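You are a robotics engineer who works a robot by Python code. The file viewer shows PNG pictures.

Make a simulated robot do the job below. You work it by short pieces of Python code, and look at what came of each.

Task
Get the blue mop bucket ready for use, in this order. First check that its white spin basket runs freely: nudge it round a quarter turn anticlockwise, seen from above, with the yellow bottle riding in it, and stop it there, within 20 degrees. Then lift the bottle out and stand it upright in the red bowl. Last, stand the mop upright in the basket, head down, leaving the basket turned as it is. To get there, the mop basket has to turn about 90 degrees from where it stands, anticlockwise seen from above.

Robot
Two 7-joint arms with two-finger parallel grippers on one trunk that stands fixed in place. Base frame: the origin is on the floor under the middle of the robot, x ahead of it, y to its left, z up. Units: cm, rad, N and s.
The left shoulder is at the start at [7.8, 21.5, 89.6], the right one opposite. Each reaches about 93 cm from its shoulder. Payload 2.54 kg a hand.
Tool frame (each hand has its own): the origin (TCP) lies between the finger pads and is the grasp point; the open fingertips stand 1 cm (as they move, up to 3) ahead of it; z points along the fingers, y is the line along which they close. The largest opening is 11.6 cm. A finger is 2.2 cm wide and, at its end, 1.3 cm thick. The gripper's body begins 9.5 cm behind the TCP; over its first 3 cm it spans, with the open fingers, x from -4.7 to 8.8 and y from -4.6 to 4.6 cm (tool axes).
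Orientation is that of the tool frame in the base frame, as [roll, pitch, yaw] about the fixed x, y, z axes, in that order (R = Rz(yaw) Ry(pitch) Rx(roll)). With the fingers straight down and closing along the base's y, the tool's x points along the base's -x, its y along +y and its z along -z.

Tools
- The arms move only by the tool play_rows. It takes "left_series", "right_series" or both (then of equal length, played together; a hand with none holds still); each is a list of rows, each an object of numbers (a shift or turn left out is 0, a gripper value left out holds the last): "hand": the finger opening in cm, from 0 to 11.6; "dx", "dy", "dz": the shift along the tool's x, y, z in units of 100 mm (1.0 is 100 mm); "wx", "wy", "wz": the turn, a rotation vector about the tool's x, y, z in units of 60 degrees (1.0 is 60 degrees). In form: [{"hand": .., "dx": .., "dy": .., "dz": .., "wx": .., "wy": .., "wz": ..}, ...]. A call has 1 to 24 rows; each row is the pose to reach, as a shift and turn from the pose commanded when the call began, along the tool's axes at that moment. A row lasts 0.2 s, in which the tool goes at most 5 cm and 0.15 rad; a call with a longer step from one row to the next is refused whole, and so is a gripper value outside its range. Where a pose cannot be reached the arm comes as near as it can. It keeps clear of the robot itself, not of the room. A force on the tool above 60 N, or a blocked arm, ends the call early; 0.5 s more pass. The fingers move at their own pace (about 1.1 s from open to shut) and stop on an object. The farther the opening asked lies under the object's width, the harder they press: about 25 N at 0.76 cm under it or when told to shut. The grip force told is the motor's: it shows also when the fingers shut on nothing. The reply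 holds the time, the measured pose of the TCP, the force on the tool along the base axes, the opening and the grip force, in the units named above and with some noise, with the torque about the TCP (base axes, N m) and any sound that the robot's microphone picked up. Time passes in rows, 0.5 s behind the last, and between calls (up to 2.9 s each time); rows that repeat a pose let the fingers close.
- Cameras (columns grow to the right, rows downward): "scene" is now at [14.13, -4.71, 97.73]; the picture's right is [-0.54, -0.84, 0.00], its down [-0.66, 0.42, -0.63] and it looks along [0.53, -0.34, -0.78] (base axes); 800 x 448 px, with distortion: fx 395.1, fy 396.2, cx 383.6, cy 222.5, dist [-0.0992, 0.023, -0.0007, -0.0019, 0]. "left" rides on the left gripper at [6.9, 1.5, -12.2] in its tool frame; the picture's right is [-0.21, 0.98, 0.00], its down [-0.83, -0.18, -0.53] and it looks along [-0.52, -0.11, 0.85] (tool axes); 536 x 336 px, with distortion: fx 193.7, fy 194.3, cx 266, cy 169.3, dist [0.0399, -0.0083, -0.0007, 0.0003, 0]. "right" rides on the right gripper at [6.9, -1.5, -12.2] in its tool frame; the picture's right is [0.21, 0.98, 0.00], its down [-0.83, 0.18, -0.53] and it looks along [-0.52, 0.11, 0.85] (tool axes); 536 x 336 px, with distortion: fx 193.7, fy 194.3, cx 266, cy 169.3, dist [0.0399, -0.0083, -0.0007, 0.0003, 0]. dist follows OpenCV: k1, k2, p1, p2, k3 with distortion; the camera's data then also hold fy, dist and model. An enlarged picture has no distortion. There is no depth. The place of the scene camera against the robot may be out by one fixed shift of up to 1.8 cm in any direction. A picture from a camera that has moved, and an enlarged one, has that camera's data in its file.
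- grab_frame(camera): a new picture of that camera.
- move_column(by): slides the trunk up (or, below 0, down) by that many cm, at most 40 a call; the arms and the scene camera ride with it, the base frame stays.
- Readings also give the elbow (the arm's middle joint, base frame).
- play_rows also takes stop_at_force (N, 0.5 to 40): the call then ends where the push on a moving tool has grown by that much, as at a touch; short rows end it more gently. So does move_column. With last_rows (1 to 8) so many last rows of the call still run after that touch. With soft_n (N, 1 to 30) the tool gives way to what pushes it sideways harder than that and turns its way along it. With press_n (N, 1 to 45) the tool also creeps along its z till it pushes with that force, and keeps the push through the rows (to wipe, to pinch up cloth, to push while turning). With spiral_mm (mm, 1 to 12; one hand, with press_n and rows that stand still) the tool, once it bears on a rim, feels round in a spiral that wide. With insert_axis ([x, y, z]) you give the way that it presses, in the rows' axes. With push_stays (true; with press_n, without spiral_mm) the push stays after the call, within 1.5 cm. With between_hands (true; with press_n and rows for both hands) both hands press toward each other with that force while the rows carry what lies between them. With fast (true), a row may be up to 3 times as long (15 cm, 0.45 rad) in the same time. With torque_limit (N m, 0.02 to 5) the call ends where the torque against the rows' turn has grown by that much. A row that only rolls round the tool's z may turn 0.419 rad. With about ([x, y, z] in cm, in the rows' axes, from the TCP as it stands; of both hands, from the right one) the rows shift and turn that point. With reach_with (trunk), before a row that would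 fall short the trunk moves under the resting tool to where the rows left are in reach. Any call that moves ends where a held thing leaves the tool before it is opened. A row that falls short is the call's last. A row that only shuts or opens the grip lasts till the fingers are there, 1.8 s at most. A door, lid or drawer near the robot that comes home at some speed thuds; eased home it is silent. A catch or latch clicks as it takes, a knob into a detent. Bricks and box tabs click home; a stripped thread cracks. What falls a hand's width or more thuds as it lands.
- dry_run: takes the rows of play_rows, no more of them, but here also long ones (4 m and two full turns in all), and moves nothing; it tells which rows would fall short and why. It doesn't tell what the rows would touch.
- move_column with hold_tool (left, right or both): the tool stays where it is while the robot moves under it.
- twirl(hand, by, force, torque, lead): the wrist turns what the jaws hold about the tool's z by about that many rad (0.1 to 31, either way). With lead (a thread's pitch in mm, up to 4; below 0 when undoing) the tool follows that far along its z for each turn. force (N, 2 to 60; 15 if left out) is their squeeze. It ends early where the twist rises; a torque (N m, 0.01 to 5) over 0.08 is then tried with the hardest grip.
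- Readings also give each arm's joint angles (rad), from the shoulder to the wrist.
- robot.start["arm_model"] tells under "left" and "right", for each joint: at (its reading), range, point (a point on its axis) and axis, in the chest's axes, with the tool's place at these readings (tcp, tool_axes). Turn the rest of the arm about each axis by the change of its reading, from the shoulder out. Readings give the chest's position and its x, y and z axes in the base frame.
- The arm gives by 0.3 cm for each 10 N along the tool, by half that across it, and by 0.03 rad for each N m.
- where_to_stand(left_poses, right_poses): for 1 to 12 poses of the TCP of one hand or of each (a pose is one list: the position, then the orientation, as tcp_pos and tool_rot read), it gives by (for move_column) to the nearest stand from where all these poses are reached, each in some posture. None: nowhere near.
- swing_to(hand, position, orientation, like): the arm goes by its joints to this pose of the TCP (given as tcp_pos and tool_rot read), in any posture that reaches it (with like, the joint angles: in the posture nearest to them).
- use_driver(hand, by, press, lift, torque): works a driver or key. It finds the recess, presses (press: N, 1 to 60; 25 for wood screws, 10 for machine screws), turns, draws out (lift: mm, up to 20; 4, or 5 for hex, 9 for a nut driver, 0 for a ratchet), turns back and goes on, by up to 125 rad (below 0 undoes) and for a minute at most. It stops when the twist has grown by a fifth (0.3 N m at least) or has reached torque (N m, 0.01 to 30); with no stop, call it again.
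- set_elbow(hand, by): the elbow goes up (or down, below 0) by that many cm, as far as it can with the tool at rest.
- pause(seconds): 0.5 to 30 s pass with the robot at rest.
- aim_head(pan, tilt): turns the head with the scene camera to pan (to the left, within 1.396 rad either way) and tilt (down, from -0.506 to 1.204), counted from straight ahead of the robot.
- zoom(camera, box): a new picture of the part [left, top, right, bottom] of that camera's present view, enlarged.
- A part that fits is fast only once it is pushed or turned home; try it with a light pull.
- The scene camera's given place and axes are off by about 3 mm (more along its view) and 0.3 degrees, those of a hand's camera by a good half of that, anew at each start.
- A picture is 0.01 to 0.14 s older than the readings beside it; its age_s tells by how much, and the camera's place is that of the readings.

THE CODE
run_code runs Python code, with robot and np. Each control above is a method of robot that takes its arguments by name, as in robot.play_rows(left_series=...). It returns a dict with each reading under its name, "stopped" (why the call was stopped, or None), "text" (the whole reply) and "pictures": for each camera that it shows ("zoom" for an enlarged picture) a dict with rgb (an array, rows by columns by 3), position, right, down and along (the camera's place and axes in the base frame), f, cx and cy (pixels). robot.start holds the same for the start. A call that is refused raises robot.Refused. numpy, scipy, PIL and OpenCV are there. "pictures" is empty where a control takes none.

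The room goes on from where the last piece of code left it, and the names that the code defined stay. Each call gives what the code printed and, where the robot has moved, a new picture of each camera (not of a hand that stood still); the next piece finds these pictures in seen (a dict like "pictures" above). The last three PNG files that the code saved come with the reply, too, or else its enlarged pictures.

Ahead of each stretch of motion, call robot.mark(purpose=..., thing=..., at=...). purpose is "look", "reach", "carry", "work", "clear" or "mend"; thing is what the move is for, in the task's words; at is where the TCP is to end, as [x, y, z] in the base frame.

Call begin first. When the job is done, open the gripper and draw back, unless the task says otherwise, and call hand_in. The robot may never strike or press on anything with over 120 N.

Request:
begin()

```text
The code runs in /workdir/runs/start0.
time: 0.0
left_tcp_pos: [48.02, -3.0, 78.79]
left_tool_rot: [-3.141, 0.001, -3.141]
left_wrist_force: [0.1, 0.5, 0.3]
left_moment: [0.01, -0.03, -0.03]
left_finger_gap: 11.6
left_grip_force: 0.1
left_joint angles: [1.662, 0.278, -1.318, 1.689, -1.447, 1.836, -1.702]
left_elbow: [41.98, 28.97, 93.21]
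right_tcp_pos: [42.53, -49.01, 78.98]
right_tool_rot: [3.141, -0.001, 3.141]
right_wrist_force: [1.0, 0.5, 0.4]
right_moment: [0.0, -0.01, -0.01]
right_finger_gap: 11.61
right_grip_force: 0.0
right_joint angles: [0.871, 1.459, -0.44, 1.798, 1.599, -2.011, 0.302]
right_elbow: [12.39, -56.26, 88.04]
trunk travel left (down, up): [-13.2, 15.7]
chest position: [4.88, -0.01, 89.54]
chest axes: [[1.0, -0.0002, 0.0], [0.0002, 1.0, 0.0], [0.0, 0.0, 1.0]]
head pan, tilt: [-0.571, 0.894]
at 0 s; pictures: scene, right, left
```

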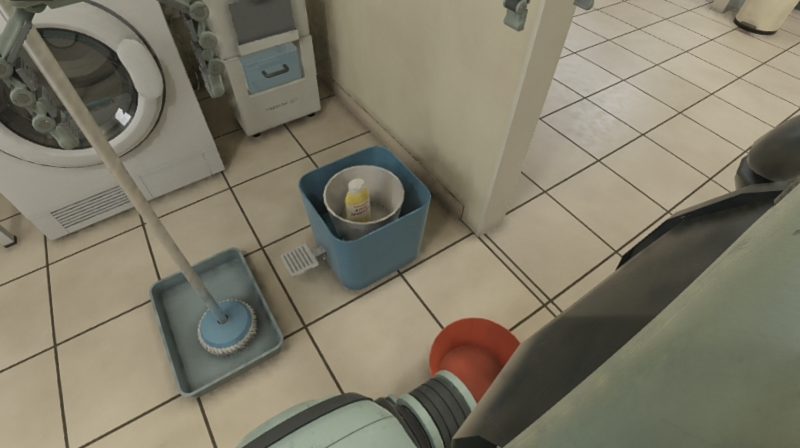

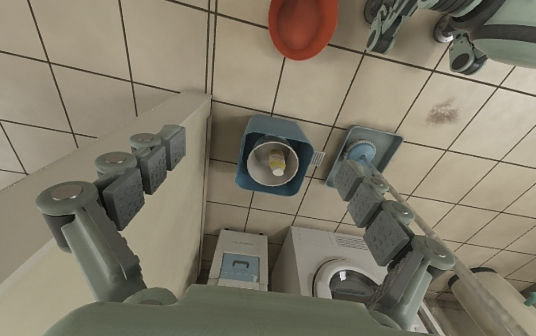

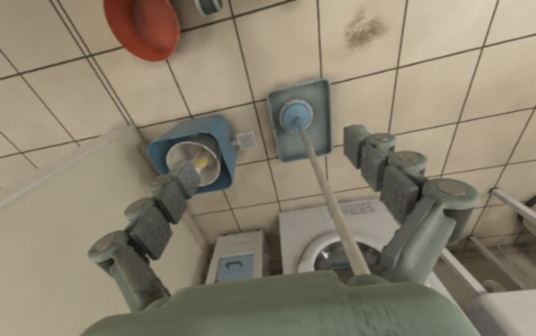

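```python
import json
s=robot.start
print(s.keys())
for k,v in s['pictures'].items():
    print(k,{a:(b if a!='rgb' else b.shape) for a,b in v.items()})
print(s['arm_model'])
z1=robot.zoom(camera='scene',box=[270,130,450,300])
print({a:(b if a!='rgb' else b.shape) for a,b in z1['pictures']['zoom'].items()})
z2=robot.zoom(camera='right',box=[220,105,335,205])
z3=robot.zoom(camera='left',box=[135,100,265,205])
print([x for x in dir(robot) if not x.startswith('_')])
```

```text
dict_keys(['stopped', 'text', 'time', 'left_tcp_pos', 'left_tool_rot', 'left_wrist_force', 'left_moment', 'left_finger_gap', 'left_grip_force', 'left_joint angles', 'left_elbow', 'right_tcp_pos', 'right_tool_rot', 'right_wrist_force', 'right_moment', 'right_finger_gap', 'right_grip_force', 'right_joint angles', 'right_elbow', 'trunk travel left (down, up)', 'chest position', 'chest axes', 'head pan, tilt', 'pictures', 'arm_model'])
scene {'position': array([14.13, -4.71, 97.73]), 'right': array([-0.541 , -0.8411,  0.    ]), 'down': array([-0.6555,  0.4216, -0.6265]), 'along': array([ 0.5269, -0.3389, -0.7794]), 'f': 395.1, 'cx': 383.6, 'cy': 222.5, 'fy': 396.2, 'dist': array([-0.0992,  0.023 , -0.0007, -0.0019,  0.    ]), 'model': 'radial', 'age_s': 0.051, 'rgb': (448, 800, 3)}
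right {'position': array([ 35.53, -50.48,  91.17]), 'right': array([-0.214 ,  0.9768, -0.    ]), 'down': array([0.8251, 0.1807, 0.5353]), 'along': array([ 0.5228,  0.1145, -0.8446]), 'f': 193.7, 'cx': 266.0, 'cy': 169.3, 'fy': 194.3, 'dist': array([ 0.0399, -0.0083, -0.0007,  0.0003,  0.    ]), 'model': 'radial', 'age_s': 0.031, 'rgb': (336, 536, 3)}
left {'position': array([41.11, -1.6 , 90.93]), 'right': array([0.2151, 0.9766, 0.0011]), 'down': array([ 0.8256, -0.1825,  0.5341]), 'along': array([ 0.5217, -0.114 , -0.8455]), 'f': 193.7, 'cx': 266.0, 'cy': 169.3, 'fy': 194.3, 'dist': array([ 0.0399, -0.0083, -0.0007,  0.0003,  0.    ]), 'model': 'radial', 'age_s': 0.054, 'rgb': (336, 536, 3)}
{'left': {'at': [1.66173, 0.27751, -1.3172, 1.68948, -1.44705, 1.83556, -1.70239], 'range': [[-1.15192, 2.96706], [-0.40143, 2.56563], [-2.56563, 2.56563], [0.03491, 2.51327], [-2.86234, 2.86234], [-2.00713, 2.00713], [-3.00197, 3.00197]], 'point': [[3.0, 15.06, 0.0], [3.0, 21.5, 0.0], [13.06, 24.38, 0.92], [37.0, 29.23, 3.61], [40.34, 19.14, 6.69], [43.26, -2.98, 12.74], [43.26, -2.98, 7.24]], 'axis': [[0.0, -1.0, 0.0], [-0.0908, 0.0, 0.9959], [-0.9578, -0.274, -0.0874], [0.1564, -0.2412, -0.9578], [-0.1263, 0.9569, -0.2616], [0.9914, 0.1309, 0.0], [0.0, 0.0, 1.0]], 'slides': [False, False, False, False, False, False, False], 'tcp': [43.26, -2.98, -10.76], 'tool_axes': [[-1.0, 0.0003, 0.0], [0.0003, 1.0, 0.0], [0.0, 0.0, -1.0]]}, 'right': {'at': [0.87092, 1.45997, -0.43947, 1.79769, 1.59837, -2.0101, 0.30247], 'range': [[-1.15192, 2.96706], [-0.40143, 2.56563], [-2.56563, 2.56563], [0.03491, 2.51327], [-2.86234, 2.86234], [-2.00713, 2.00713], [-3.00197, 3.00197]], 'point': [[3.0, -15.06, 0.0], [3.0, -21.5, 0.0], [3.89, -31.94, -0.75], [7.78, -56.19, -1.65], [17.75, -55.17, 3.02], [37.73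, -48.94, 12.85], [37.73, -48.94, 7.35]], 'axis': [[0.0, -1.0, 0.0], [-0.6441, 0.0, -0.765], [0.0847, -0.9939, -0.0713], [-0.414, -0.1002, 0.9047], [0.864, 0.2695, 0.4252], [0.2977, -0.9547, 0.0001], [0.0, -0.0001, -1.0]], 'slides': [False, False, False, False, False, False, False], 'tcp': [37.73, -48.95, -10.65], 'tool_axes': [[-1.0, 0.0003, 0.0], [0.0003, 1.0, -0.0001], [0.0, -0.0001, -1.0]]}}
{'position': array([14.13, -4.71, 97.73]), 'right': array([-0.541 , -0.8411,  0.    ]), 'down': array([-0.6555,  0.4216, -0.6265]), 'along': array([ 0.5269, -0.3389, -0.7794]), 'f': 1031.8, 'cx': 462.5, 'cy': 243.7, 'age_s': 0.051, 'rgb': (448, 800, 3)}
['Refused', 'start']
at 0 s; pictures: 002_zoom.png, 003_zoom.png, 004_zoom.png
```

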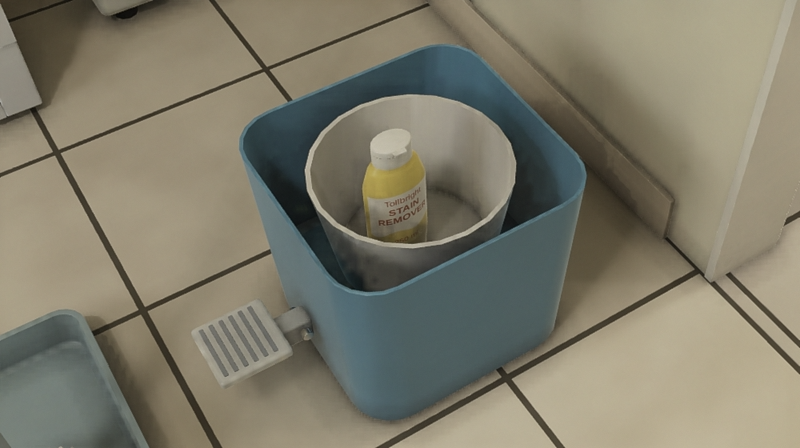

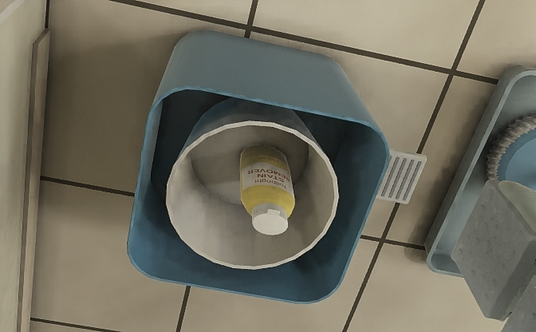

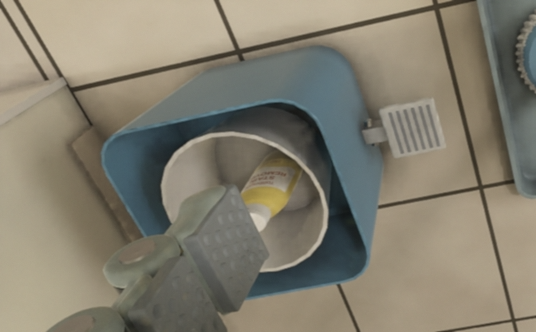

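```python
import cv2
from PIL import Image
from scipy.spatial.transform import Rotation as Rot
from scipy.optimize import least_squares
def ray(P,u,v):
    fx=P['f']; fy=P.get('fy',fx)
    if 'dist' in P and P['dist'] is not None:
        K=np.array([[fx,0,P['cx']],[0,fy,P['cy']],[0,0,1]])
        x,y=cv2.undistortPointsIter(np.array([[[u,v]]],float),K,np.array(P['dist'],float),None,None,(3,100,1e-9))[0,0]
    else:
        x=(u-P['cx'])/fx; y=(v-P['cy'])/fy
    d=np.array(P['right'])*x+np.array(P['down'])*y+np.array(P['along'])
    return np.array(P['position'],float), d/np.linalg.norm(d)
def proj(P,X):
    X=np.atleast_2d(np.array(X,float))-np.array(P['position'])
    z=X@P['along']; x=X@P['right']/z; y=X@P['down']/z
    if 'dist' in P and P['dist'] is not None:
        k1,k2,p1,p2,k3=P['dist']; r2=x*x+y*y; k=1+k1*r2+k2*r2**2+k3*r2**3
        x,y=x*k+2*p1*x*y+p2*(r2+2*x*x), y*k+p1*(r2+2*y*y)+2*p2*x*y
    return np.c_[P['f']*x+P['cx'],P.get('fy',P['f'])*y+P['cy']]
def onz(P,u,v,z):
    o,d=ray(P,u,v); return o+d*(z-o[2])/d[2]
def tri(*obs):
    A=np.zeros((3,3));b=np.zeros(3);rs=[]
    for P,u,v in obs:
        o,d=ray(P,u,v);M=np.eye(3)-np.outer(d,d);A+=M;b+=M@o;rs.append((o,M))
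    X=np.linalg.solve(A,b)
    return X,[round(float(np.linalg.norm(M@(X-o))),2) for o,M in rs]
def Z(cam,box): return robot.zoom(camera=cam,box=box)['pictures']['zoom']
np.set_printoptions(precision=2,suppress=True)
S0=s['pictures']['scene'];R0=s['pictures']['right'];L0=s['pictures']['left']
A1=z1['pictures']['zoom'];A2=z2['pictures']['zoom'];A3=z3['pictures']['zoom']
print('cap',tri((A1,391,141),(A2,270,223)))
B1=Z('scene',[305,155,425,240]);B2=Z('right',[238,135,310,192]);B3=Z('left',[160,135,230,192])
```

```text
cap (array([ 76.1 , -36.66,  26.74]), [0.29, 0.29])
at 0 s; pictures: 005_zoom.png, 006_zoom.png, 007_zoom.png
```

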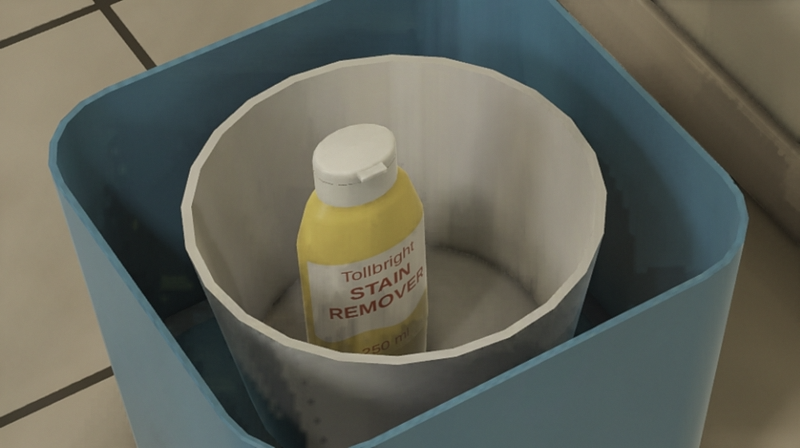

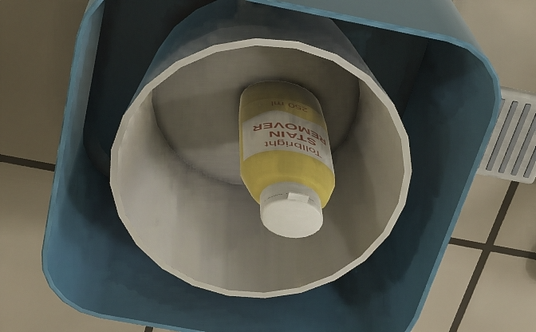

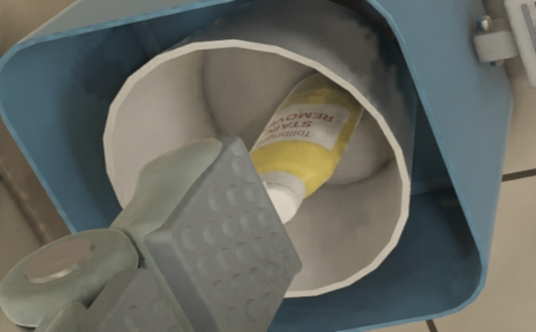

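```python
rimS=[(181,207),(190,170),(213,130),(249,97),(293,74),(343,59),(396,54),(450,57),(500,70),(545,93),(577,123),(599,160),(607,198),(603,243),(582,285),(545,320),(495,347),(435,362),(372,365),(310,355),(255,328),(213,297),(188,253)]
rimR=[(110,162),(119,123),(141,88),(174,60),(214,43),(257,38),(300,43),(341,58),(375,85),(398,119),(411,156),(408,195),(393,233),(366,265),(330,286),(290,297),(247,298),(205,291),(168,270),(137,240),(116,202)]
rimL=[(103,145),(109,104),(130,72),(158,52),(194,41),(236,39),(279,49),(322,68),(360,97),(391,133),(407,172),(411,211),(402,246),(381,273),(350,290),(314,297)]
def fitc(obs,x0):
    def res(p):
        r=[]
        for P,pts in obs:
            for u,v in pts:
                X=onz(P,u,v,p[2]); r.append(np.hypot(X[0]-p[0],X[1]-p[1])-p[3])
        return r
    o=least_squares(res,x0);return o.x,np.std(o.fun)
for name,ob in dict(all=[(B1,rimS),(B2,rimR),(B3,rimL)],RL=[(B2,rimR),(B3,rimL)],SR=[(B1,rimS),(B2,rimR)],SL=[(B1,rimS),(B3,rimL)]).items():
    print(name,fitc(ob,[76,-39,25,10]))
print('cap',tri((B1,354,148),(B2,292,218)))
C1=Z('scene',[140,235,300,405]);C2=Z('left',[250,70,345,170]);C3=Z('right',[255,0,355,70])
```

```text
all (array([ 75.28, -38.72,  23.14,  10.55]), np.float64(0.36911284804652644))
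RL (array([ 74.91, -39.01,  23.66,  10.59]), np.float64(0.17674042822042738))
SR (array([ 76.03, -38.69,  22.28,  10.68]), np.float64(0.23316531724893727))
SL (array([ 73.58, -37.33,  25.63,  10.1 ]), np.float64(0.2652540795755426))
cap (array([ 76.11, -36.63,  26.81]), [0.28, 0.28])
at 0 s; pictures: 008_zoom.png, 009_zoom.png, 010_zoom.png
```

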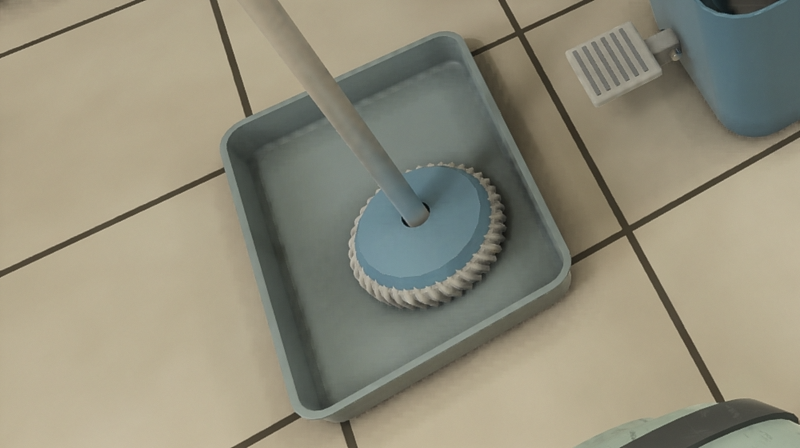

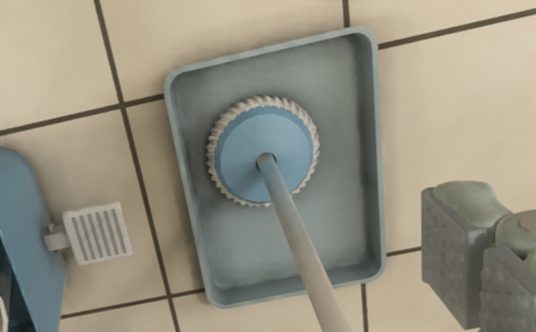

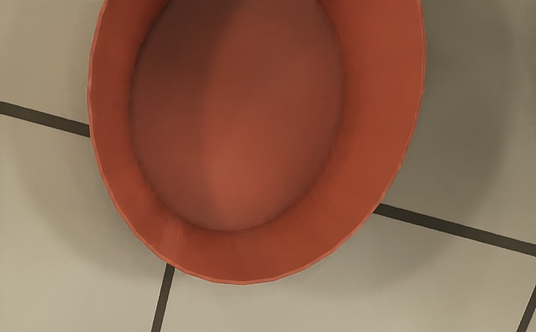

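```python
for name,obs in dict(X1=[(C1,627,230),(C2,122,104),(A2,452,71),(A3,436,6)],X2=[(C1,520,32),(A1,143,311),(C2,169,296),(A2,381,240),(A3,483,187)],X3=[(A1,504,375),(A3,239,52),(A2,250,27)],X4=[(A1,56,152)]).items():
    print(name)
    for P,u,v in obs: print('   ',P['position'],onz(P,u,v,0))
D1=Z('scene',[0,0,200,224]);D2=Z('left',[280,100,440,336]);D3=Z('right',[330,110,536,336])
```

```text
X1
    [14.13 -4.71 97.73] [ 61.77 -10.75   0.  ]
    [41.11 -1.6  90.93] [ 60.78 -11.49   0.  ]
    [ 35.53 -50.48  91.17] [ 60.97 -11.63   0.  ]
    [41.11 -1.6  90.93] [ 60.84 -11.51   0.  ]
X2
    [14.13 -4.71 97.73] [ 91.85 -10.89   0.  ]
    [14.13 -4.71 97.73] [ 91.77 -10.78   0.  ]
    [41.11 -1.6  90.93] [ 91.28 -11.54   0.  ]
    [ 35.53 -50.48  91.17] [ 91.77 -11.68   0.  ]
    [41.11 -1.6  90.93] [ 91.37 -11.12   0.  ]
X3
    [14.13 -4.71 97.73] [ 62.1  -41.01   0.  ]
    [41.11 -1.6  90.93] [ 60.97 -41.83   0.  ]
    [ 35.53 -50.48  91.17] [ 61.02 -42.     0.  ]
X4
    [14.13 -4.71 97.73] [121.93 -10.79  -0.  ]
at 0 s; pictures: 011_zoom.png, 012_zoom.png, 013_zoom.png
```

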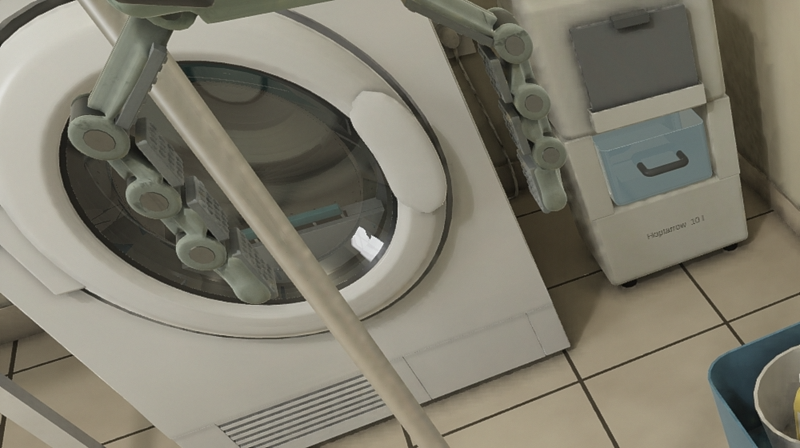

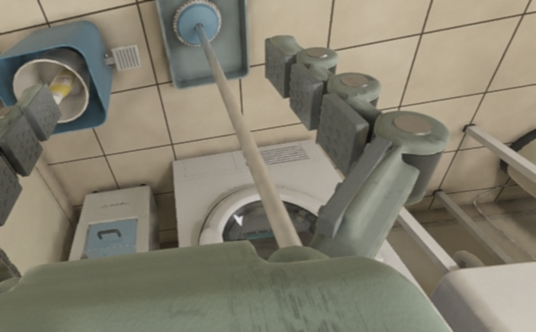

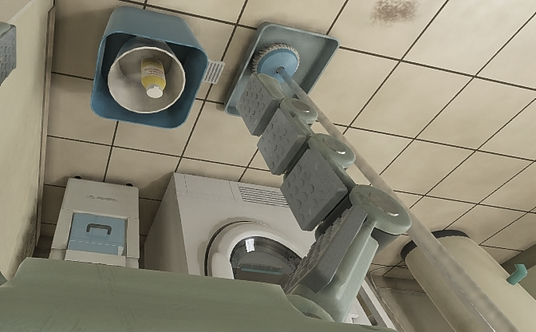

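```python
def sh(P,d):
    Q=dict(P);Q['position']=np.array(P['position'])+d;return Q
def res(p):
    d=p[:3];c=p[3:7];r=[]
    for P,pts in [(sh(B1,d),rimS),(B2,rimR),(B3,rimL)]:
        for u,v in pts:
            X=onz(P,u,v,c[2]); r.append((np.hypot(X[0]-c[0],X[1]-c[1])-c[3])*0.5)
    for (P,u,v),X in [((C1,627,230),[60.88,-11.56]),((A1,143,311),[91.5,-11.55]),((A1,504,375),[61.0,-41.9])]:
        r+=list(onz(sh(P,d),u,v,0)[:2]-X)
    return r
o=least_squares(res,[0,0,0,75,-39,23,10]);print(o.x,np.std(o.fun))
dS=o.x[:3]
print('cap',tri((sh(B1,dS),354,148),(B2,292,218)))
print('mop hub',tri((sh(C1,dS),415,215),(C2,266,162),(D3,281,72)))
# handle line
def plane(P,a,b):
    o,d1=ray(P,*a);_,d2=ray(P,*b);n=np.cross(d1,d2);n/=np.linalg.norm(n);return n,n@o
pl=[plane(sh(D1,dS),(172,85),(418,430)),plane(D2,(202,30),(289,240)),plane(D3,(290,83),(470,298))]
for z in [5,20,40,60,80,100]:
    A=np.array([n[:2] for n,c in pl]);b=np.array([c-n[2]*z for n,c in pl]);x=np.linalg.lstsq(A,b,rcond=None)[0];print(z,x,A@x-b)
E1=Z('scene',[410,300,540,410]);E2=Z('left',[90,0,200,75])
```

```text
[ -1.47  -0.53   1.36  74.87 -39.05  23.64  10.59] 0.09224841887743433
cap (array([ 74.85, -37.07,  28.33]), [0.0, 0.0])
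mop hub (array([70.72,  6.07,  7.05]), [0.29, 0.31, 0.5])
5 [71.86  7.09] [-0.2  -0.21  0.02]
20 [71.83  6.87] [-0.14 -0.15  0.01]
40 [71.8   6.58] [-0.05 -0.06  0.01]
60 [71.76  6.28] [ 0.03  0.03 -0.  ]
80 [71.72  5.99] [ 0.11  0.12 -0.01]
100 [71.68  5.7 ] [ 0.19  0.2  -0.02]
at 0 s; pictures: 014_zoom.png, 015_zoom.png
```

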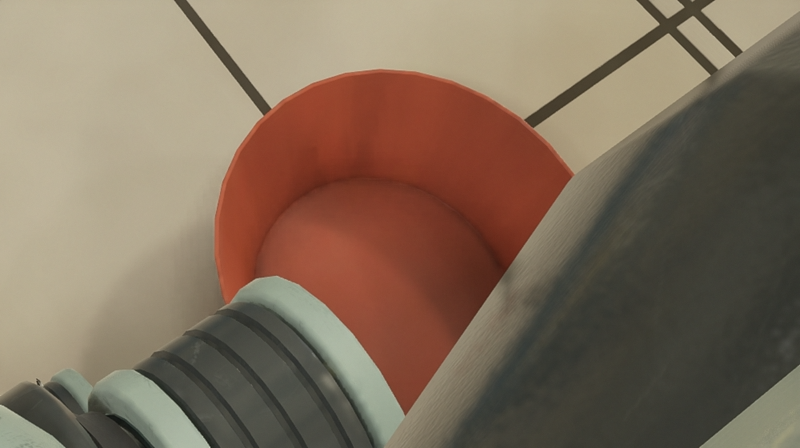

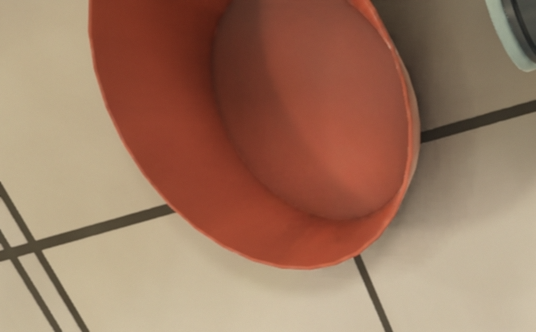

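```python
bS=[(224,302),(216,250),(219,195),(240,147),(276,106),(325,79),(380,69),(440,78),(497,103),(540,133),(572,172)]
bR=[(103,0),(90,50),(87,100),(92,160),(110,210),(140,250),(178,273),(245,285),(300,270),(345,245),(385,198),(413,135),(426,70),(423,10)]
bL=[(89,20),(94,70),(112,122),(145,177),(190,225),(240,255),(295,269),(345,261),(385,230),(413,180),(420,140),(416,95),(397,45)]
print('bowl rim',fitc([(sh(E1,dS),bS),(C3,bR),(E2,bL)],[25,-40,8,11]))
fS=[(256,270),(264,235),(290,203),(330,183),(370,177),(420,187),(460,211),(490,245)]
fR=[(170,5),(142,45),(129,100),(133,160),(155,203),(190,227),(235,232),(280,215),(320,175),(342,115),(343,60),(325,10)]
fL=[(233,5),(217,35),(213,80),(224,130),(255,178),(300,210),(345,219),(380,208)]
print('bowl floor',fitc([(sh(E1,dS),fS),(C3,fR),(E2,fL)],[25,-40,1,8]))
# basket floor
kS=[(430,247),(460,251),(490,264),(515,283),(533,303),(297,279),(280,300),(272,320)]
kR=[(154,90),(154,115),(165,145),(188,170),(215,182),(238,185),(359,85),(357,110),(347,135),(335,150)]
kL=[(205,55),(202,85),(208,115),(220,135),(330,185),(360,180),(385,165),(393,152)]
print('basket floor',fitc([(sh(B1,dS),kS),(B2,kR),(B3,kL)],[75,-39,13,8]))
# bucket corners
print('bucket',[onz(A2,u,v,24) for u,v in [(160,97),(180,88),(270,100),(365,120),(390,150),(365,220),(338,290),(305,303),(220,292),(145,278),(127,250),(142,170)]])
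print('bucket S',[onz(sh(A1,dS),u,v,24) for u,v in [(239,145),(255,118),(340,79),(425,45),(470,48),(530,108),(586,170),(570,200),(480,245),(385,293),(340,287),(285,215)]])
mS=[(349,255),(357,215),(385,185),(440,162),(480,172),(503,200),(506,235),(490,270),(455,298),(415,308),(375,299),(355,280)]
mL=[(206,155),(215,122),(240,101),(270,96),(300,107),(317,130),(319,160),(306,185),(260,207),(230,198),(213,180)]
print('mop head',fitc([(sh(C1,dS),mS),(C2,mL)],[71,6,3,8]))
for P,u,v in [(sh(B1,dS),298,245),(sh(B1,dS),424,205),(B2,239,170),(B2,336,180)]: print(onz(P,u,v,24))
for P,u,v in [(sh(B1,dS),313,155),(sh(B1,dS),395,141),(B2,261,215),(B2,323,221)]: print(onz(P,u,v,28.3))
F1=Z('scene',[335,170,385,230]);F2=Z('right',[260,142,296,184])
```

```text
bowl rim (array([ 26.49, -40.16,   9.09,  11.67]), np.float64(0.18383535063056408))
bowl floor (array([ 26.67, -40.14,   0.01,   8.22]), np.float64(0.19171538137943267))
basket floor (array([ 75.  , -39.15,  11.17,   8.11]), np.float64(0.24389238580541275))
bucket [array([ 63.96, -52.15,  24.  ]), array([ 62.46, -50.17,  24.  ]), array([ 61.71, -40.21,  24.  ]), array([ 61.75, -29.17,  24.  ]), array([ 64.72, -25.13,  24.  ]), array([ 74.53, -24.83,  24.  ]), array([ 85.86, -24.76,  24.  ]), array([ 88.96, -28.42,  24.  ]), array([ 89.55, -40.  ,  24.  ]), array([ 89.35, -50.09,  24.  ]), array([ 85.37, -52.99,  24.  ]), array([ 73.46, -52.78,  24.  ])]
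bucket S [array([ 86.42, -25.8 ,  24.  ]), array([ 89.08, -28.85,  24.  ]), array([ 89.56, -39.1 ,  24.  ]), array([ 89.35, -49.64,  24.  ]), array([ 86.24, -53.55,  24.  ]), array([ 74.9 , -53.65,  24.  ]), array([ 64.68, -53.24,  24.  ]), array([ 62.36, -49.56,  24.  ]), array([ 62.41, -39.18,  24.  ]), array([ 62.41, -28.95,  24.  ]), array([ 65.19, -25.87,  24.  ]), array([ 75.55, -25.53,  24.  ])]
mop head (array([71.  ,  6.17,  1.88,  7.95]), np.float64(0.19748525035280928))
[ 74.46 -33.44  24.  ]
[ 73.41 -39.95  24.  ]
[ 74.49 -40.71  24.  ]
[ 73.84 -33.94  24.  ]
[ 75.53 -35.22  28.3 ]
[ 74.22 -38.97  28.3 ]
[ 75.07 -39.14  28.3 ]
[ 74.66 -34.99  28.3 ]
at 0 s; pictures: 016_zoom.png, 017_zoom.png
```

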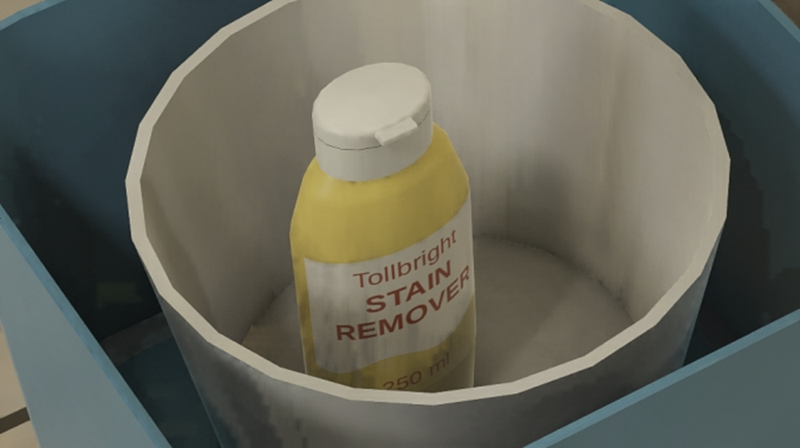

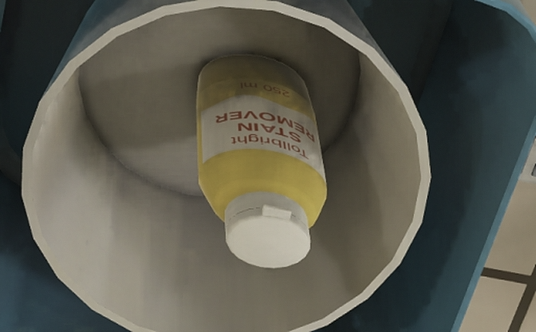

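```python
def Rtool(az,tilt):
    # tool x points (horizontally) to azimuth az; fingers lean away from az by tilt from straight down
    a=np.radians(az);t=np.radians(tilt);r=np.array([np.cos(a),np.sin(a),0]);k=np.array([0,0,1.])
    z=-np.sin(t)*r-np.cos(t)*k;x=np.cos(t)*r-np.sin(t)*k
    return np.c_[x,np.cross(z,x),z]
def pose6(p,R): return [float(v) for v in p]+[float(v) for v in Rot.from_matrix(R).as_euler('xyz')]
BC=np.array([74.88,-39.05]);ZR=23.64;RR=10.4;TIP=3.0
def rimpose(az,dz=0,tilt=11):
    R=Rtool(az,tilt);a=np.radians(az)
    tip=np.array([BC[0]+RR*np.cos(a),BC[1]+RR*np.sin(a),ZR+dz]);return tip-TIP*R[:,2],R
print(robot.where_to_stand(right_poses=[pose6(*rimpose(a)) for a in (120,150,180,210)])['text'])
print(robot.where_to_stand(right_poses=[pose6([72.9,-39.1,24],Rtool(180,20)),pose6([26.6,-40.1,13],Rtool(180,20))])['text'])
print(robot.where_to_stand(right_poses=[pose6([72.9,-39.1,24],Rtool(180,25)),pose6([26.6,-40.1,13],Rtool(150,25))])['text'])
print(robot.where_to_stand(right_poses=[pose6([71,6.2,50],Rtool(205,90)),pose6([71,6.2,80],Rtool(205,90)),pose6([74.9,-39,80],Rtool(170,90)),pose6([74.9,-39,61],Rtool(170,90))])['text'])
# bucket rim height
def rs(p,X):
    q=np.abs(Rot.from_euler('z',-p[5]).apply(np.r_[X[:2]-p[:2],0])[:2])-(p[3]-p[4]);return np.linalg.norm(np.maximum(q,0))+min(q.max(),0)-p[4]
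ob=[(A2,[(160,97),(180,88),(270,100),(365,120),(390,150),(365,220),(338,290),(305,303),(220,292),(145,278),(127,250),(142,170)]),(sh(A1,dS),[(239,145),(255,118),(340,79),(425,45),(470,48),(530,108),(586,170),(570,200),(480,245),(385,293),(340,287),(285,215)])]
o=least_squares(lambda p:[rs(p,onz(P,u,v,p[2])) for P,pts in ob for u,v in pts],[75,-39,25,13.6,4,0]);print(o.x,np.std(o.fun))
G1=Z('right',[25,110,205,250]);G2=Z('scene',[0,30,100,160]);G3=Z('scene',[170,10,250,110])
```

```text
by: None
by: None
by: None
solution.py:74: UserWarning: Gimbal lock detected. Setting third angle to zero since it is not possible to uniquely determine all angles.
by: 0.0
[ 74.86 -39.07  25.24  13.64   4.59   0.01] 0.21688138701433562
at 0 s; pictures: scene, 022_zoom.png, 023_zoom.png, 024_zoom.png
```

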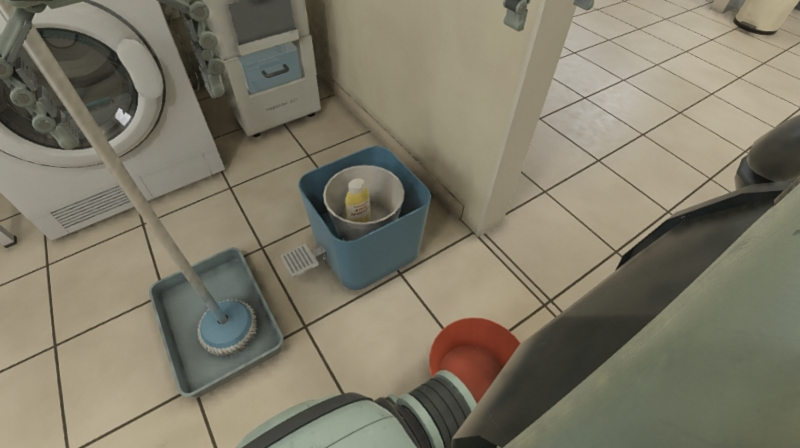

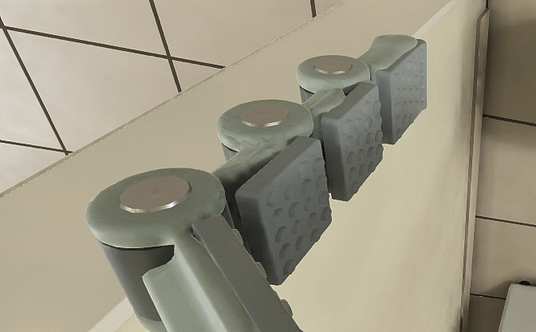

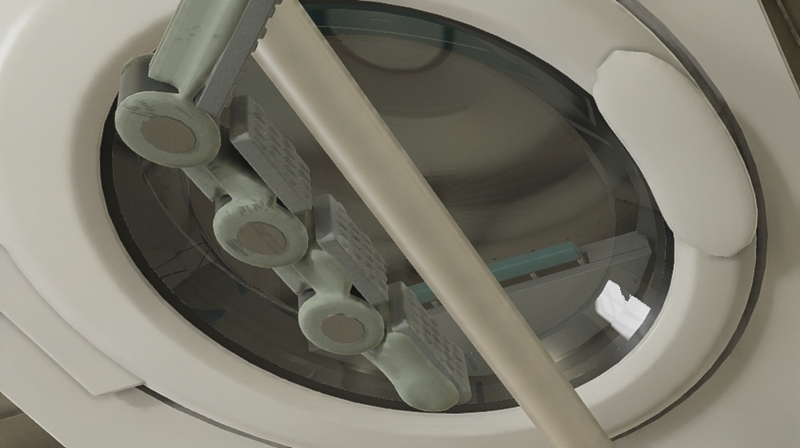

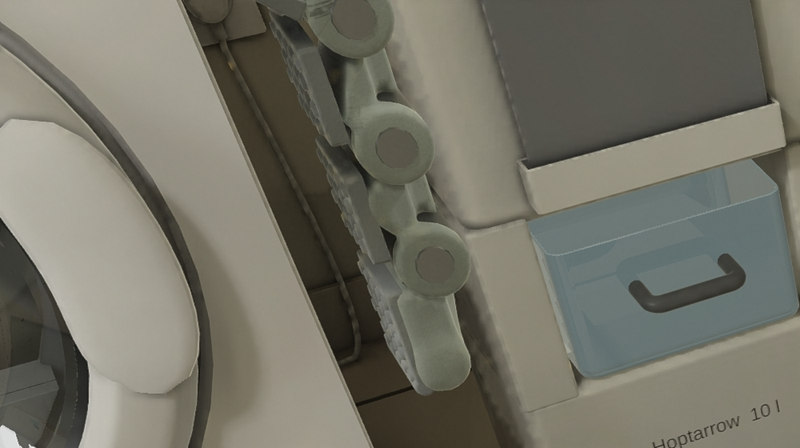

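```python
import warnings;warnings.filterwarnings('ignore')
AM=s['arm_model']
def fk(q,side='right',chest=(4.88,0,89.54),pts=False):
    m=AM[side];R=np.eye(3);t=np.zeros(3);P=[]
    for i in range(7):
        a=np.array(m['axis'][i]);a=a/np.linalg.norm(a);p=np.array(m['point'][i]);P.append(R@p+t+chest)
        Ri=Rot.from_rotvec(a*(q[i]-m['at'][i])).as_matrix();t=R@(p-Ri@p)+t;R=R@Ri
    out=(R@np.array(m['tcp'])+t+chest,R@np.array(m['tool_axes']).T)
    return out+(np.array(P),) if pts else out
def ik(p,R,q0,side='right',chest=(4.88,0,89.54),w=0.02):
    rg=np.array(AM[side]['range']);q0=np.clip(q0,rg[:,0]+1e-4,rg[:,1]-1e-4)
    def r(q):
        pp,RR_=fk(q,side,chest);return np.r_[pp-p,30*Rot.from_matrix(RR_@R.T).as_rotvec(),w*(q-q0)]
    o=least_squares(r,q0,bounds=(rg[:,0],rg[:,1]));return o.x,np.linalg.norm(o.fun[:6])
q0=np.array(s['right_joint angles']);LOW=(4.88,0,76.5)
for tilt in (11,20,30):
  for az in (120,150,180,210):
    p,R=rimpose(az,0,tilt);q,e=ik(p,R,q0,chest=LOW)
    print(tilt,az,robot.where_to_stand(right_poses=[pose6(p,R)])['text'],q,round(e,2))
for p,az,tilt in [([72.9,-39.1,25],180,20),([72.9,-39.1,25],180,30),([72.9,-39.1,25],180,40),([72.9,-39.1,25],170,45),([26.6,-40.1,14],180,0),([26.6,-40.1,14],180,20),([26.6,-40.1,14],180,30),([26.6,-40.1,14],180,40)]:
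    R=Rtool(az,tilt);q,e=ik(np.array(p),R,q0,chest=LOW)
    print(p,az,tilt,robot.where_to_stand(right_poses=[pose6(p,R)])['text'],q,round(e,2))
```

```text
11 120 by: None [ 0.91  0.38 -0.92  0.79  0.71 -1.34  1.36] 0.0
11 150 by: -10.0 [ 0.75  0.6  -0.86  1.11  0.77 -1.3   0.87] 0.0
11 180 by: -10.0 [ 0.72  0.74 -0.83  1.11  0.96 -1.19  0.21] 0.0
11 210 by: None [ 0.82  0.71 -0.82  0.8   1.16 -1.17 -0.61] 0.0
20 120 by: -10.0 [ 0.86  0.38 -0.95  0.91  0.53 -1.35  1.5 ] 0.0
20 150 by: -10.0 [ 0.65  0.64 -0.83  1.27  0.59 -1.24  1.  ] 0.0
20 180 by: -10.0 [ 0.58  0.81 -0.77  1.27  0.88 -1.04  0.29] 0.0
20 210 by: -10.0 [ 0.69  0.78 -0.72  0.92  1.24 -1.05 -0.66] 0.0
30 120 by: -10.0 [ 0.82  0.37 -1.    0.98  0.34 -1.37  1.63] 0.0
30 150 by: -10.0 [ 0.55  0.65 -0.82  1.39  0.36 -1.17  1.14] 0.0
30 180 by: -10.0 [ 0.42  0.85 -0.69  1.39  0.75 -0.85  0.38] 0.0
30 210 by: -10.0 [ 0.54  0.82 -0.59  0.99  1.36 -0.91 -0.78] 0.0
[72.9, -39.1, 25] 180 20 by: None [ 0.88  0.53 -0.87  0.67  0.97 -0.94  0.02] 0.0
[72.9, -39.1, 25] 180 30 by: None [ 0.74  0.61 -0.81  0.88  0.88 -0.78  0.12] 0.0
[72.9, -39.1, 25] 180 40 by: -10.0 [ 0.6   0.64 -0.71  0.99  0.75 -0.6   0.2 ] 0.0
[72.9, -39.1, 25] 170 45 by: -10.0 [ 0.52  0.58 -0.62  1.05  0.36 -0.6   0.58] 0.0
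[26.6, -40.1, 14] 180 0 by: -10.0 [-0.14  1.19 -0.83  1.76  0.79 -0.8   0.66] 0.0
[26.6, -40.1, 14] 180 20 by: -10.0 [-0.76  0.74 -0.03  1.81  0.47 -0.65  0.31] 0.0
[26.6, -40.1, 14] 180 30 by: -10.0 [-0.81  0.51  0.13  1.78  0.54 -0.48 -0.02] 0.0
[26.6, -40.1, 14] 180 40 by: -10.0 [-0.38  1.18 -0.99  1.71  2.11  0.61 -0.87] 0.0
at 0 s; pictures: scene
```

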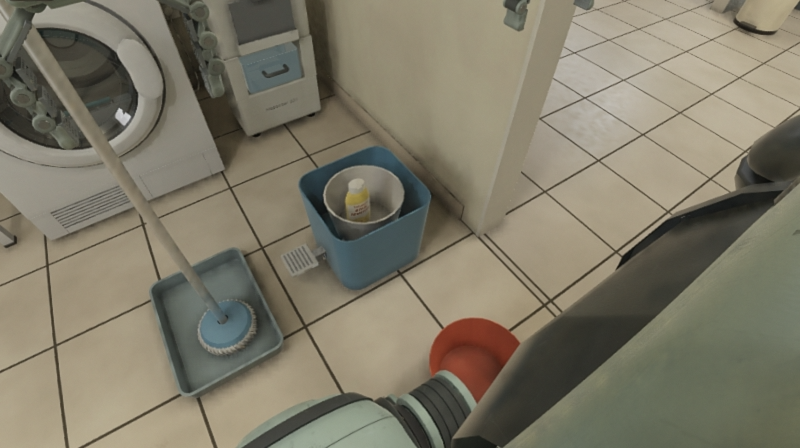

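```python
from scipy.spatial.transform import Slerp, RotationSpline
from scipy.interpolate import PchipInterpolator, CubicSpline
last=s
def cur(side='right'): return np.array(last[side+'_tcp_pos'],float),Rot.from_euler('xyz',last[side+'_tool_rot']).as_matrix()
def mkrows(poses,base=None,hands=None):
    p0,R0_=base if base is not None else cur();rows=[]
    for i,(p,R) in enumerate(poses):
        d=R0_.T@(np.array(p)-p0)/10;w=Rot.from_matrix(R0_.T@R).as_rotvec()/(np.pi/3)
        r=dict(dx=d[0],dy=d[1],dz=d[2],wx=w[0],wy=w[1],wz=w[2])
        if hands is not None and hands[i] is not None: r['hand']=hands[i]
        rows.append({k:float(v) for k,v in r.items()})
    return rows
def ease(n,a=0.3):
    t=np.arange(1,n+1)/n;v=1/(1-a)
    return np.where(t<a,v*t*t/(2*a),np.where(t>1-a,1-v*(1-t)**2/(2*a),v*(t-a/2)))
def path(way,n,a=0.3):
    P=np.array([w[0] for w in way],float);Rs=Rot.from_matrix(np.array([w[1] for w in way]))
    d=np.maximum(np.linalg.norm(np.diff(P,axis=0),axis=1)/5,(Rs[:-1].inv()*Rs[1:]).magnitude()/0.15)
    u=np.r_[0,np.cumsum(d)]/d.sum();u[-1]=1;f=PchipInterpolator(u,P);g=Slerp(u,Rs);t=np.clip(ease(n,a),0,1)
    return [(f(x),g(x).as_matrix()) for x in t]
def steps(poses,base=None):
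    L=[base or cur()]+list(poses)
    return round(max(np.linalg.norm(b[0]-a[0]) for a,b in zip(L,L[1:])),2),round(max(Rot.from_matrix(a[1].T@b[1]).magnitude() for a,b in zip(L,L[1:])),3)
def show(r):
    print('stopped:',r['stopped']);print('\n'.join(l for l in r['text'].split('\n') if not l.startswith(('left_','chest axes'))))
def play(poses,hands=None,base=None,**k):
    global last
    last=robot.play_rows(right_series=mkrows(poses,base,hands),**k);show(last);return last
TILT=16
pre=rimpose(120,4,TILT)
robot.mark(purpose='reach',thing='rim of the white spin basket',at=[float(v) for v in rimpose(120,0,TILT)[0]])
last=robot.move_column(by=-13);show(last)
ps=path([cur(),(pre[0]+[-4,-1.5,10],Rtool(130,TILT)),pre],15);print(steps(ps))
print(robot.dry_run(right_series=mkrows(ps+[rimpose(a,0,TILT) for a in (120,135,150,165,180,195,210,215)]))['text'])
```

```text
stopped: None
time: 2.2
right_tcp_pos: [42.53, -48.98, 65.86]
right_tool_rot: [3.141, -0.001, 3.141]
right_wrist_force: [-0.1, 0.4, 0.3]
right_moment: [0.0, -0.04, 0.02]
right_finger_gap: 11.61
right_grip_force: 0.0
right_joint angles: [0.883, 1.461, -0.452, 1.798, 1.6, -2.009, 0.302]
right_elbow: [12.82, -56.26, 74.98]
trunk travel left (down, up): [-0.2, 28.7]
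chest position: [4.79, 0.04, 76.4]
head pan, tilt: [-0.571, 0.894]
(np.float64(4.87), 0.111)
every row is in reach
at 2 s; pictures: scene, right, left
```

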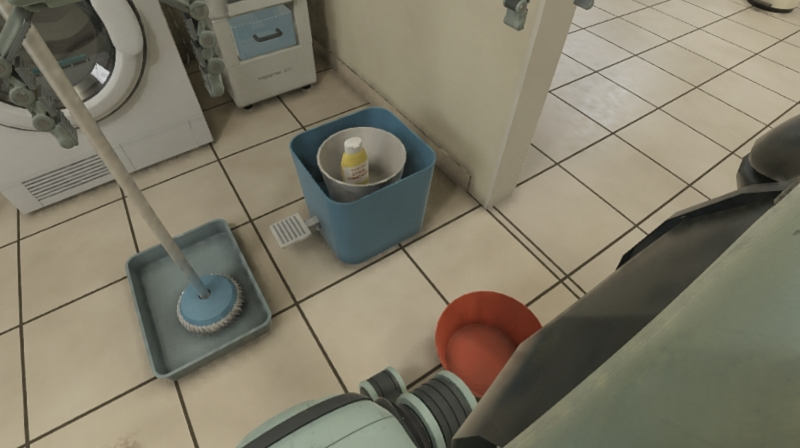

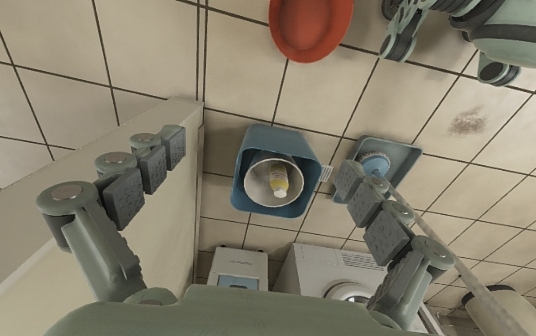

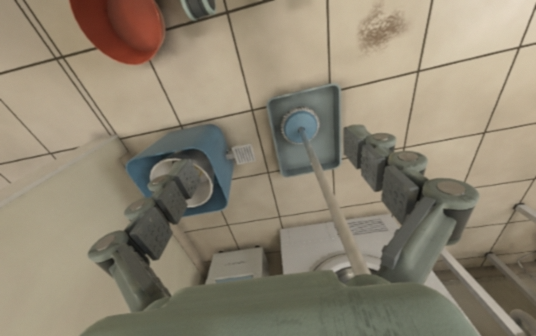

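```python
S1,R1,L1=seen['scene'],seen['right'],seen['left']
H1=Z('scene',[300,115,425,205]);H2=Z('right',[235,148,312,218]);H3=Z('scene',[420,280,560,400]);H4=Z('right',[255,0,365,75])
H5=Z('scene',[0,20,160,240]);H6=Z('scene',[130,215,280,345]);H7=Z('left',[275,100,380,285]);H8=Z('right',[345,140,536,336])
ps=path([cur(),(pre[0]+[-4,-1.5,10],Rtool(130,TILT)),pre],16);print(steps(ps))
play(ps,hands=[0]*len(ps))
I1=Z('scene',[290,105,435,225]);I2=Z('right',[180,100,380,300])
```

```text
(np.float64(4.61), 0.105)
stopped: None
time: 5.7
right_tcp_pos: [69.32, -29.39, 30.55]
right_tool_rot: [-3.136, 0.277, 2.095]
right_wrist_force: [-0.2, 0.4, -0.3]
right_moment: [0.01, 0.0, 0.02]
right_finger_gap: 0.02
right_grip_force: 19.4
right_joint angles: [0.939, 0.447, -1.004, 0.969, 0.688, -1.422, 1.48]
right_elbow: [34.83, -35.25, 58.33]
right joints allow a turn about the tool's z of: [2.269, -4.712]
trunk travel left (down, up): [-0.2, 28.7]
chest position: [4.78, 0.04, 76.42]
head pan, tilt: [-0.571, 0.894]
at 6 s; pictures: scene, right, 057_zoom.png, 059_zoom.png, 060_zoom.png
```

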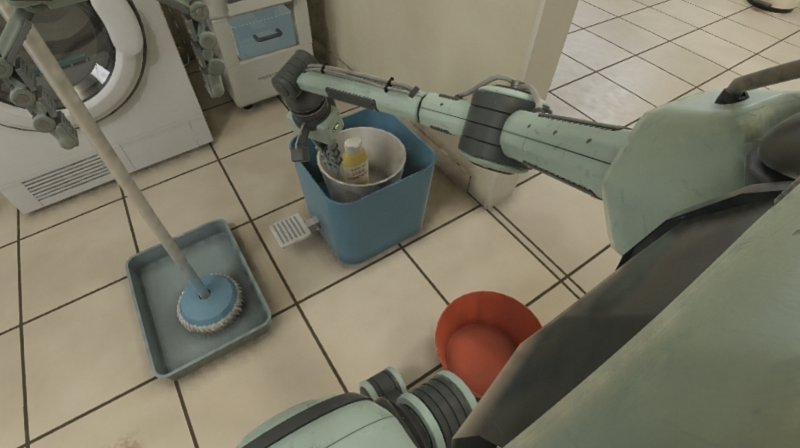

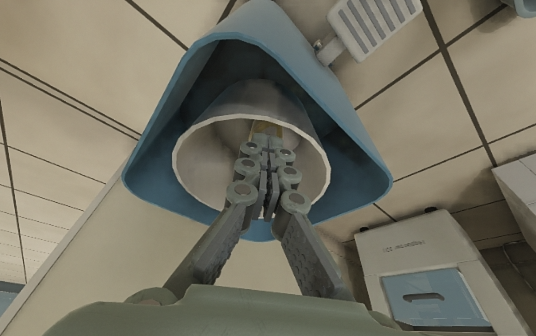

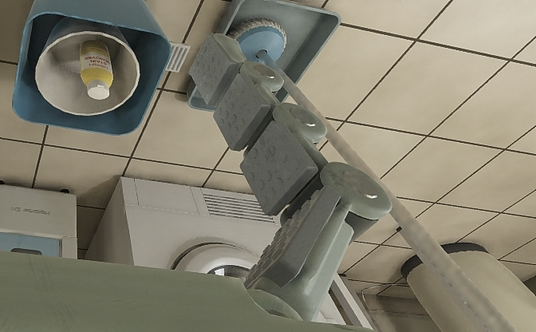

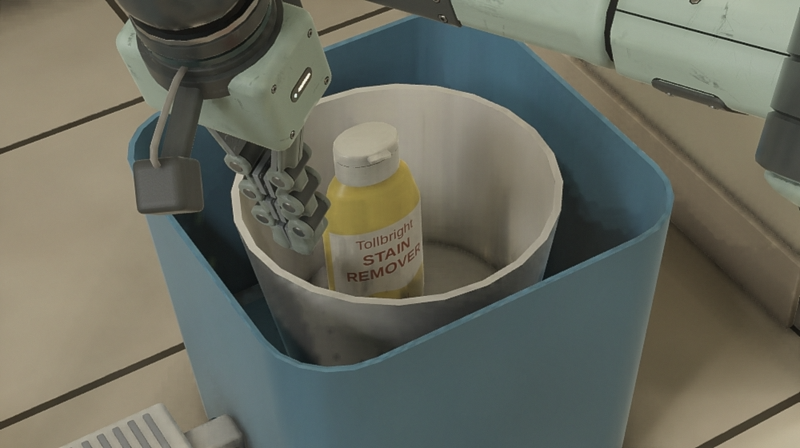

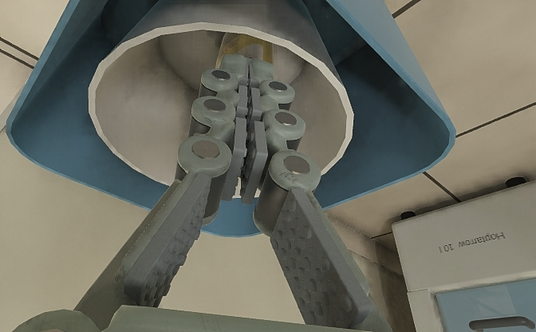

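```python
def overlay(P,sets,name,k=2):
    im=cv2.resize(np.ascontiguousarray(P['rgb']).astype(np.uint8),None,fx=k,fy=k,interpolation=cv2.INTER_CUBIC)
    for X,c in sets:
        for u,v in proj(P,X):
            if abs(u)<5000 and abs(v)<5000: cv2.circle(im,(int(round((u+.5)*k-.5)),int(round((v+.5)*k-.5))),2,c,-1)
    Image.fromarray(im).save(name)
def circ(c,z,r,n=72):
    a=np.linspace(0,2*np.pi,n,endpoint=False);return np.c_[c[0]+r*np.cos(a),c[1]+r*np.sin(a),np.full(n,z)]
p,R=cur()
tipb=lambda z:[p+R@np.array([x,y,z]) for x in(-1.1,1.1) for y in (-1.3,0,1.3)]
I3=Z('right',[230,105,310,170]);I4=Z('scene',[310,140,360,190])
sets=[(circ(BC,ZR,10.59),(255,0,0)),(tipb(3.0),(0,255,0)),(tipb(1.0),(0,0,255))]
overlay(I2,sets,'a.png');overlay(I3,sets,'b.png');overlay(sh(I4,dS),sets,'c.png',1)
```

```text
at 6 s; pictures: a.png, b.png, c.png
```

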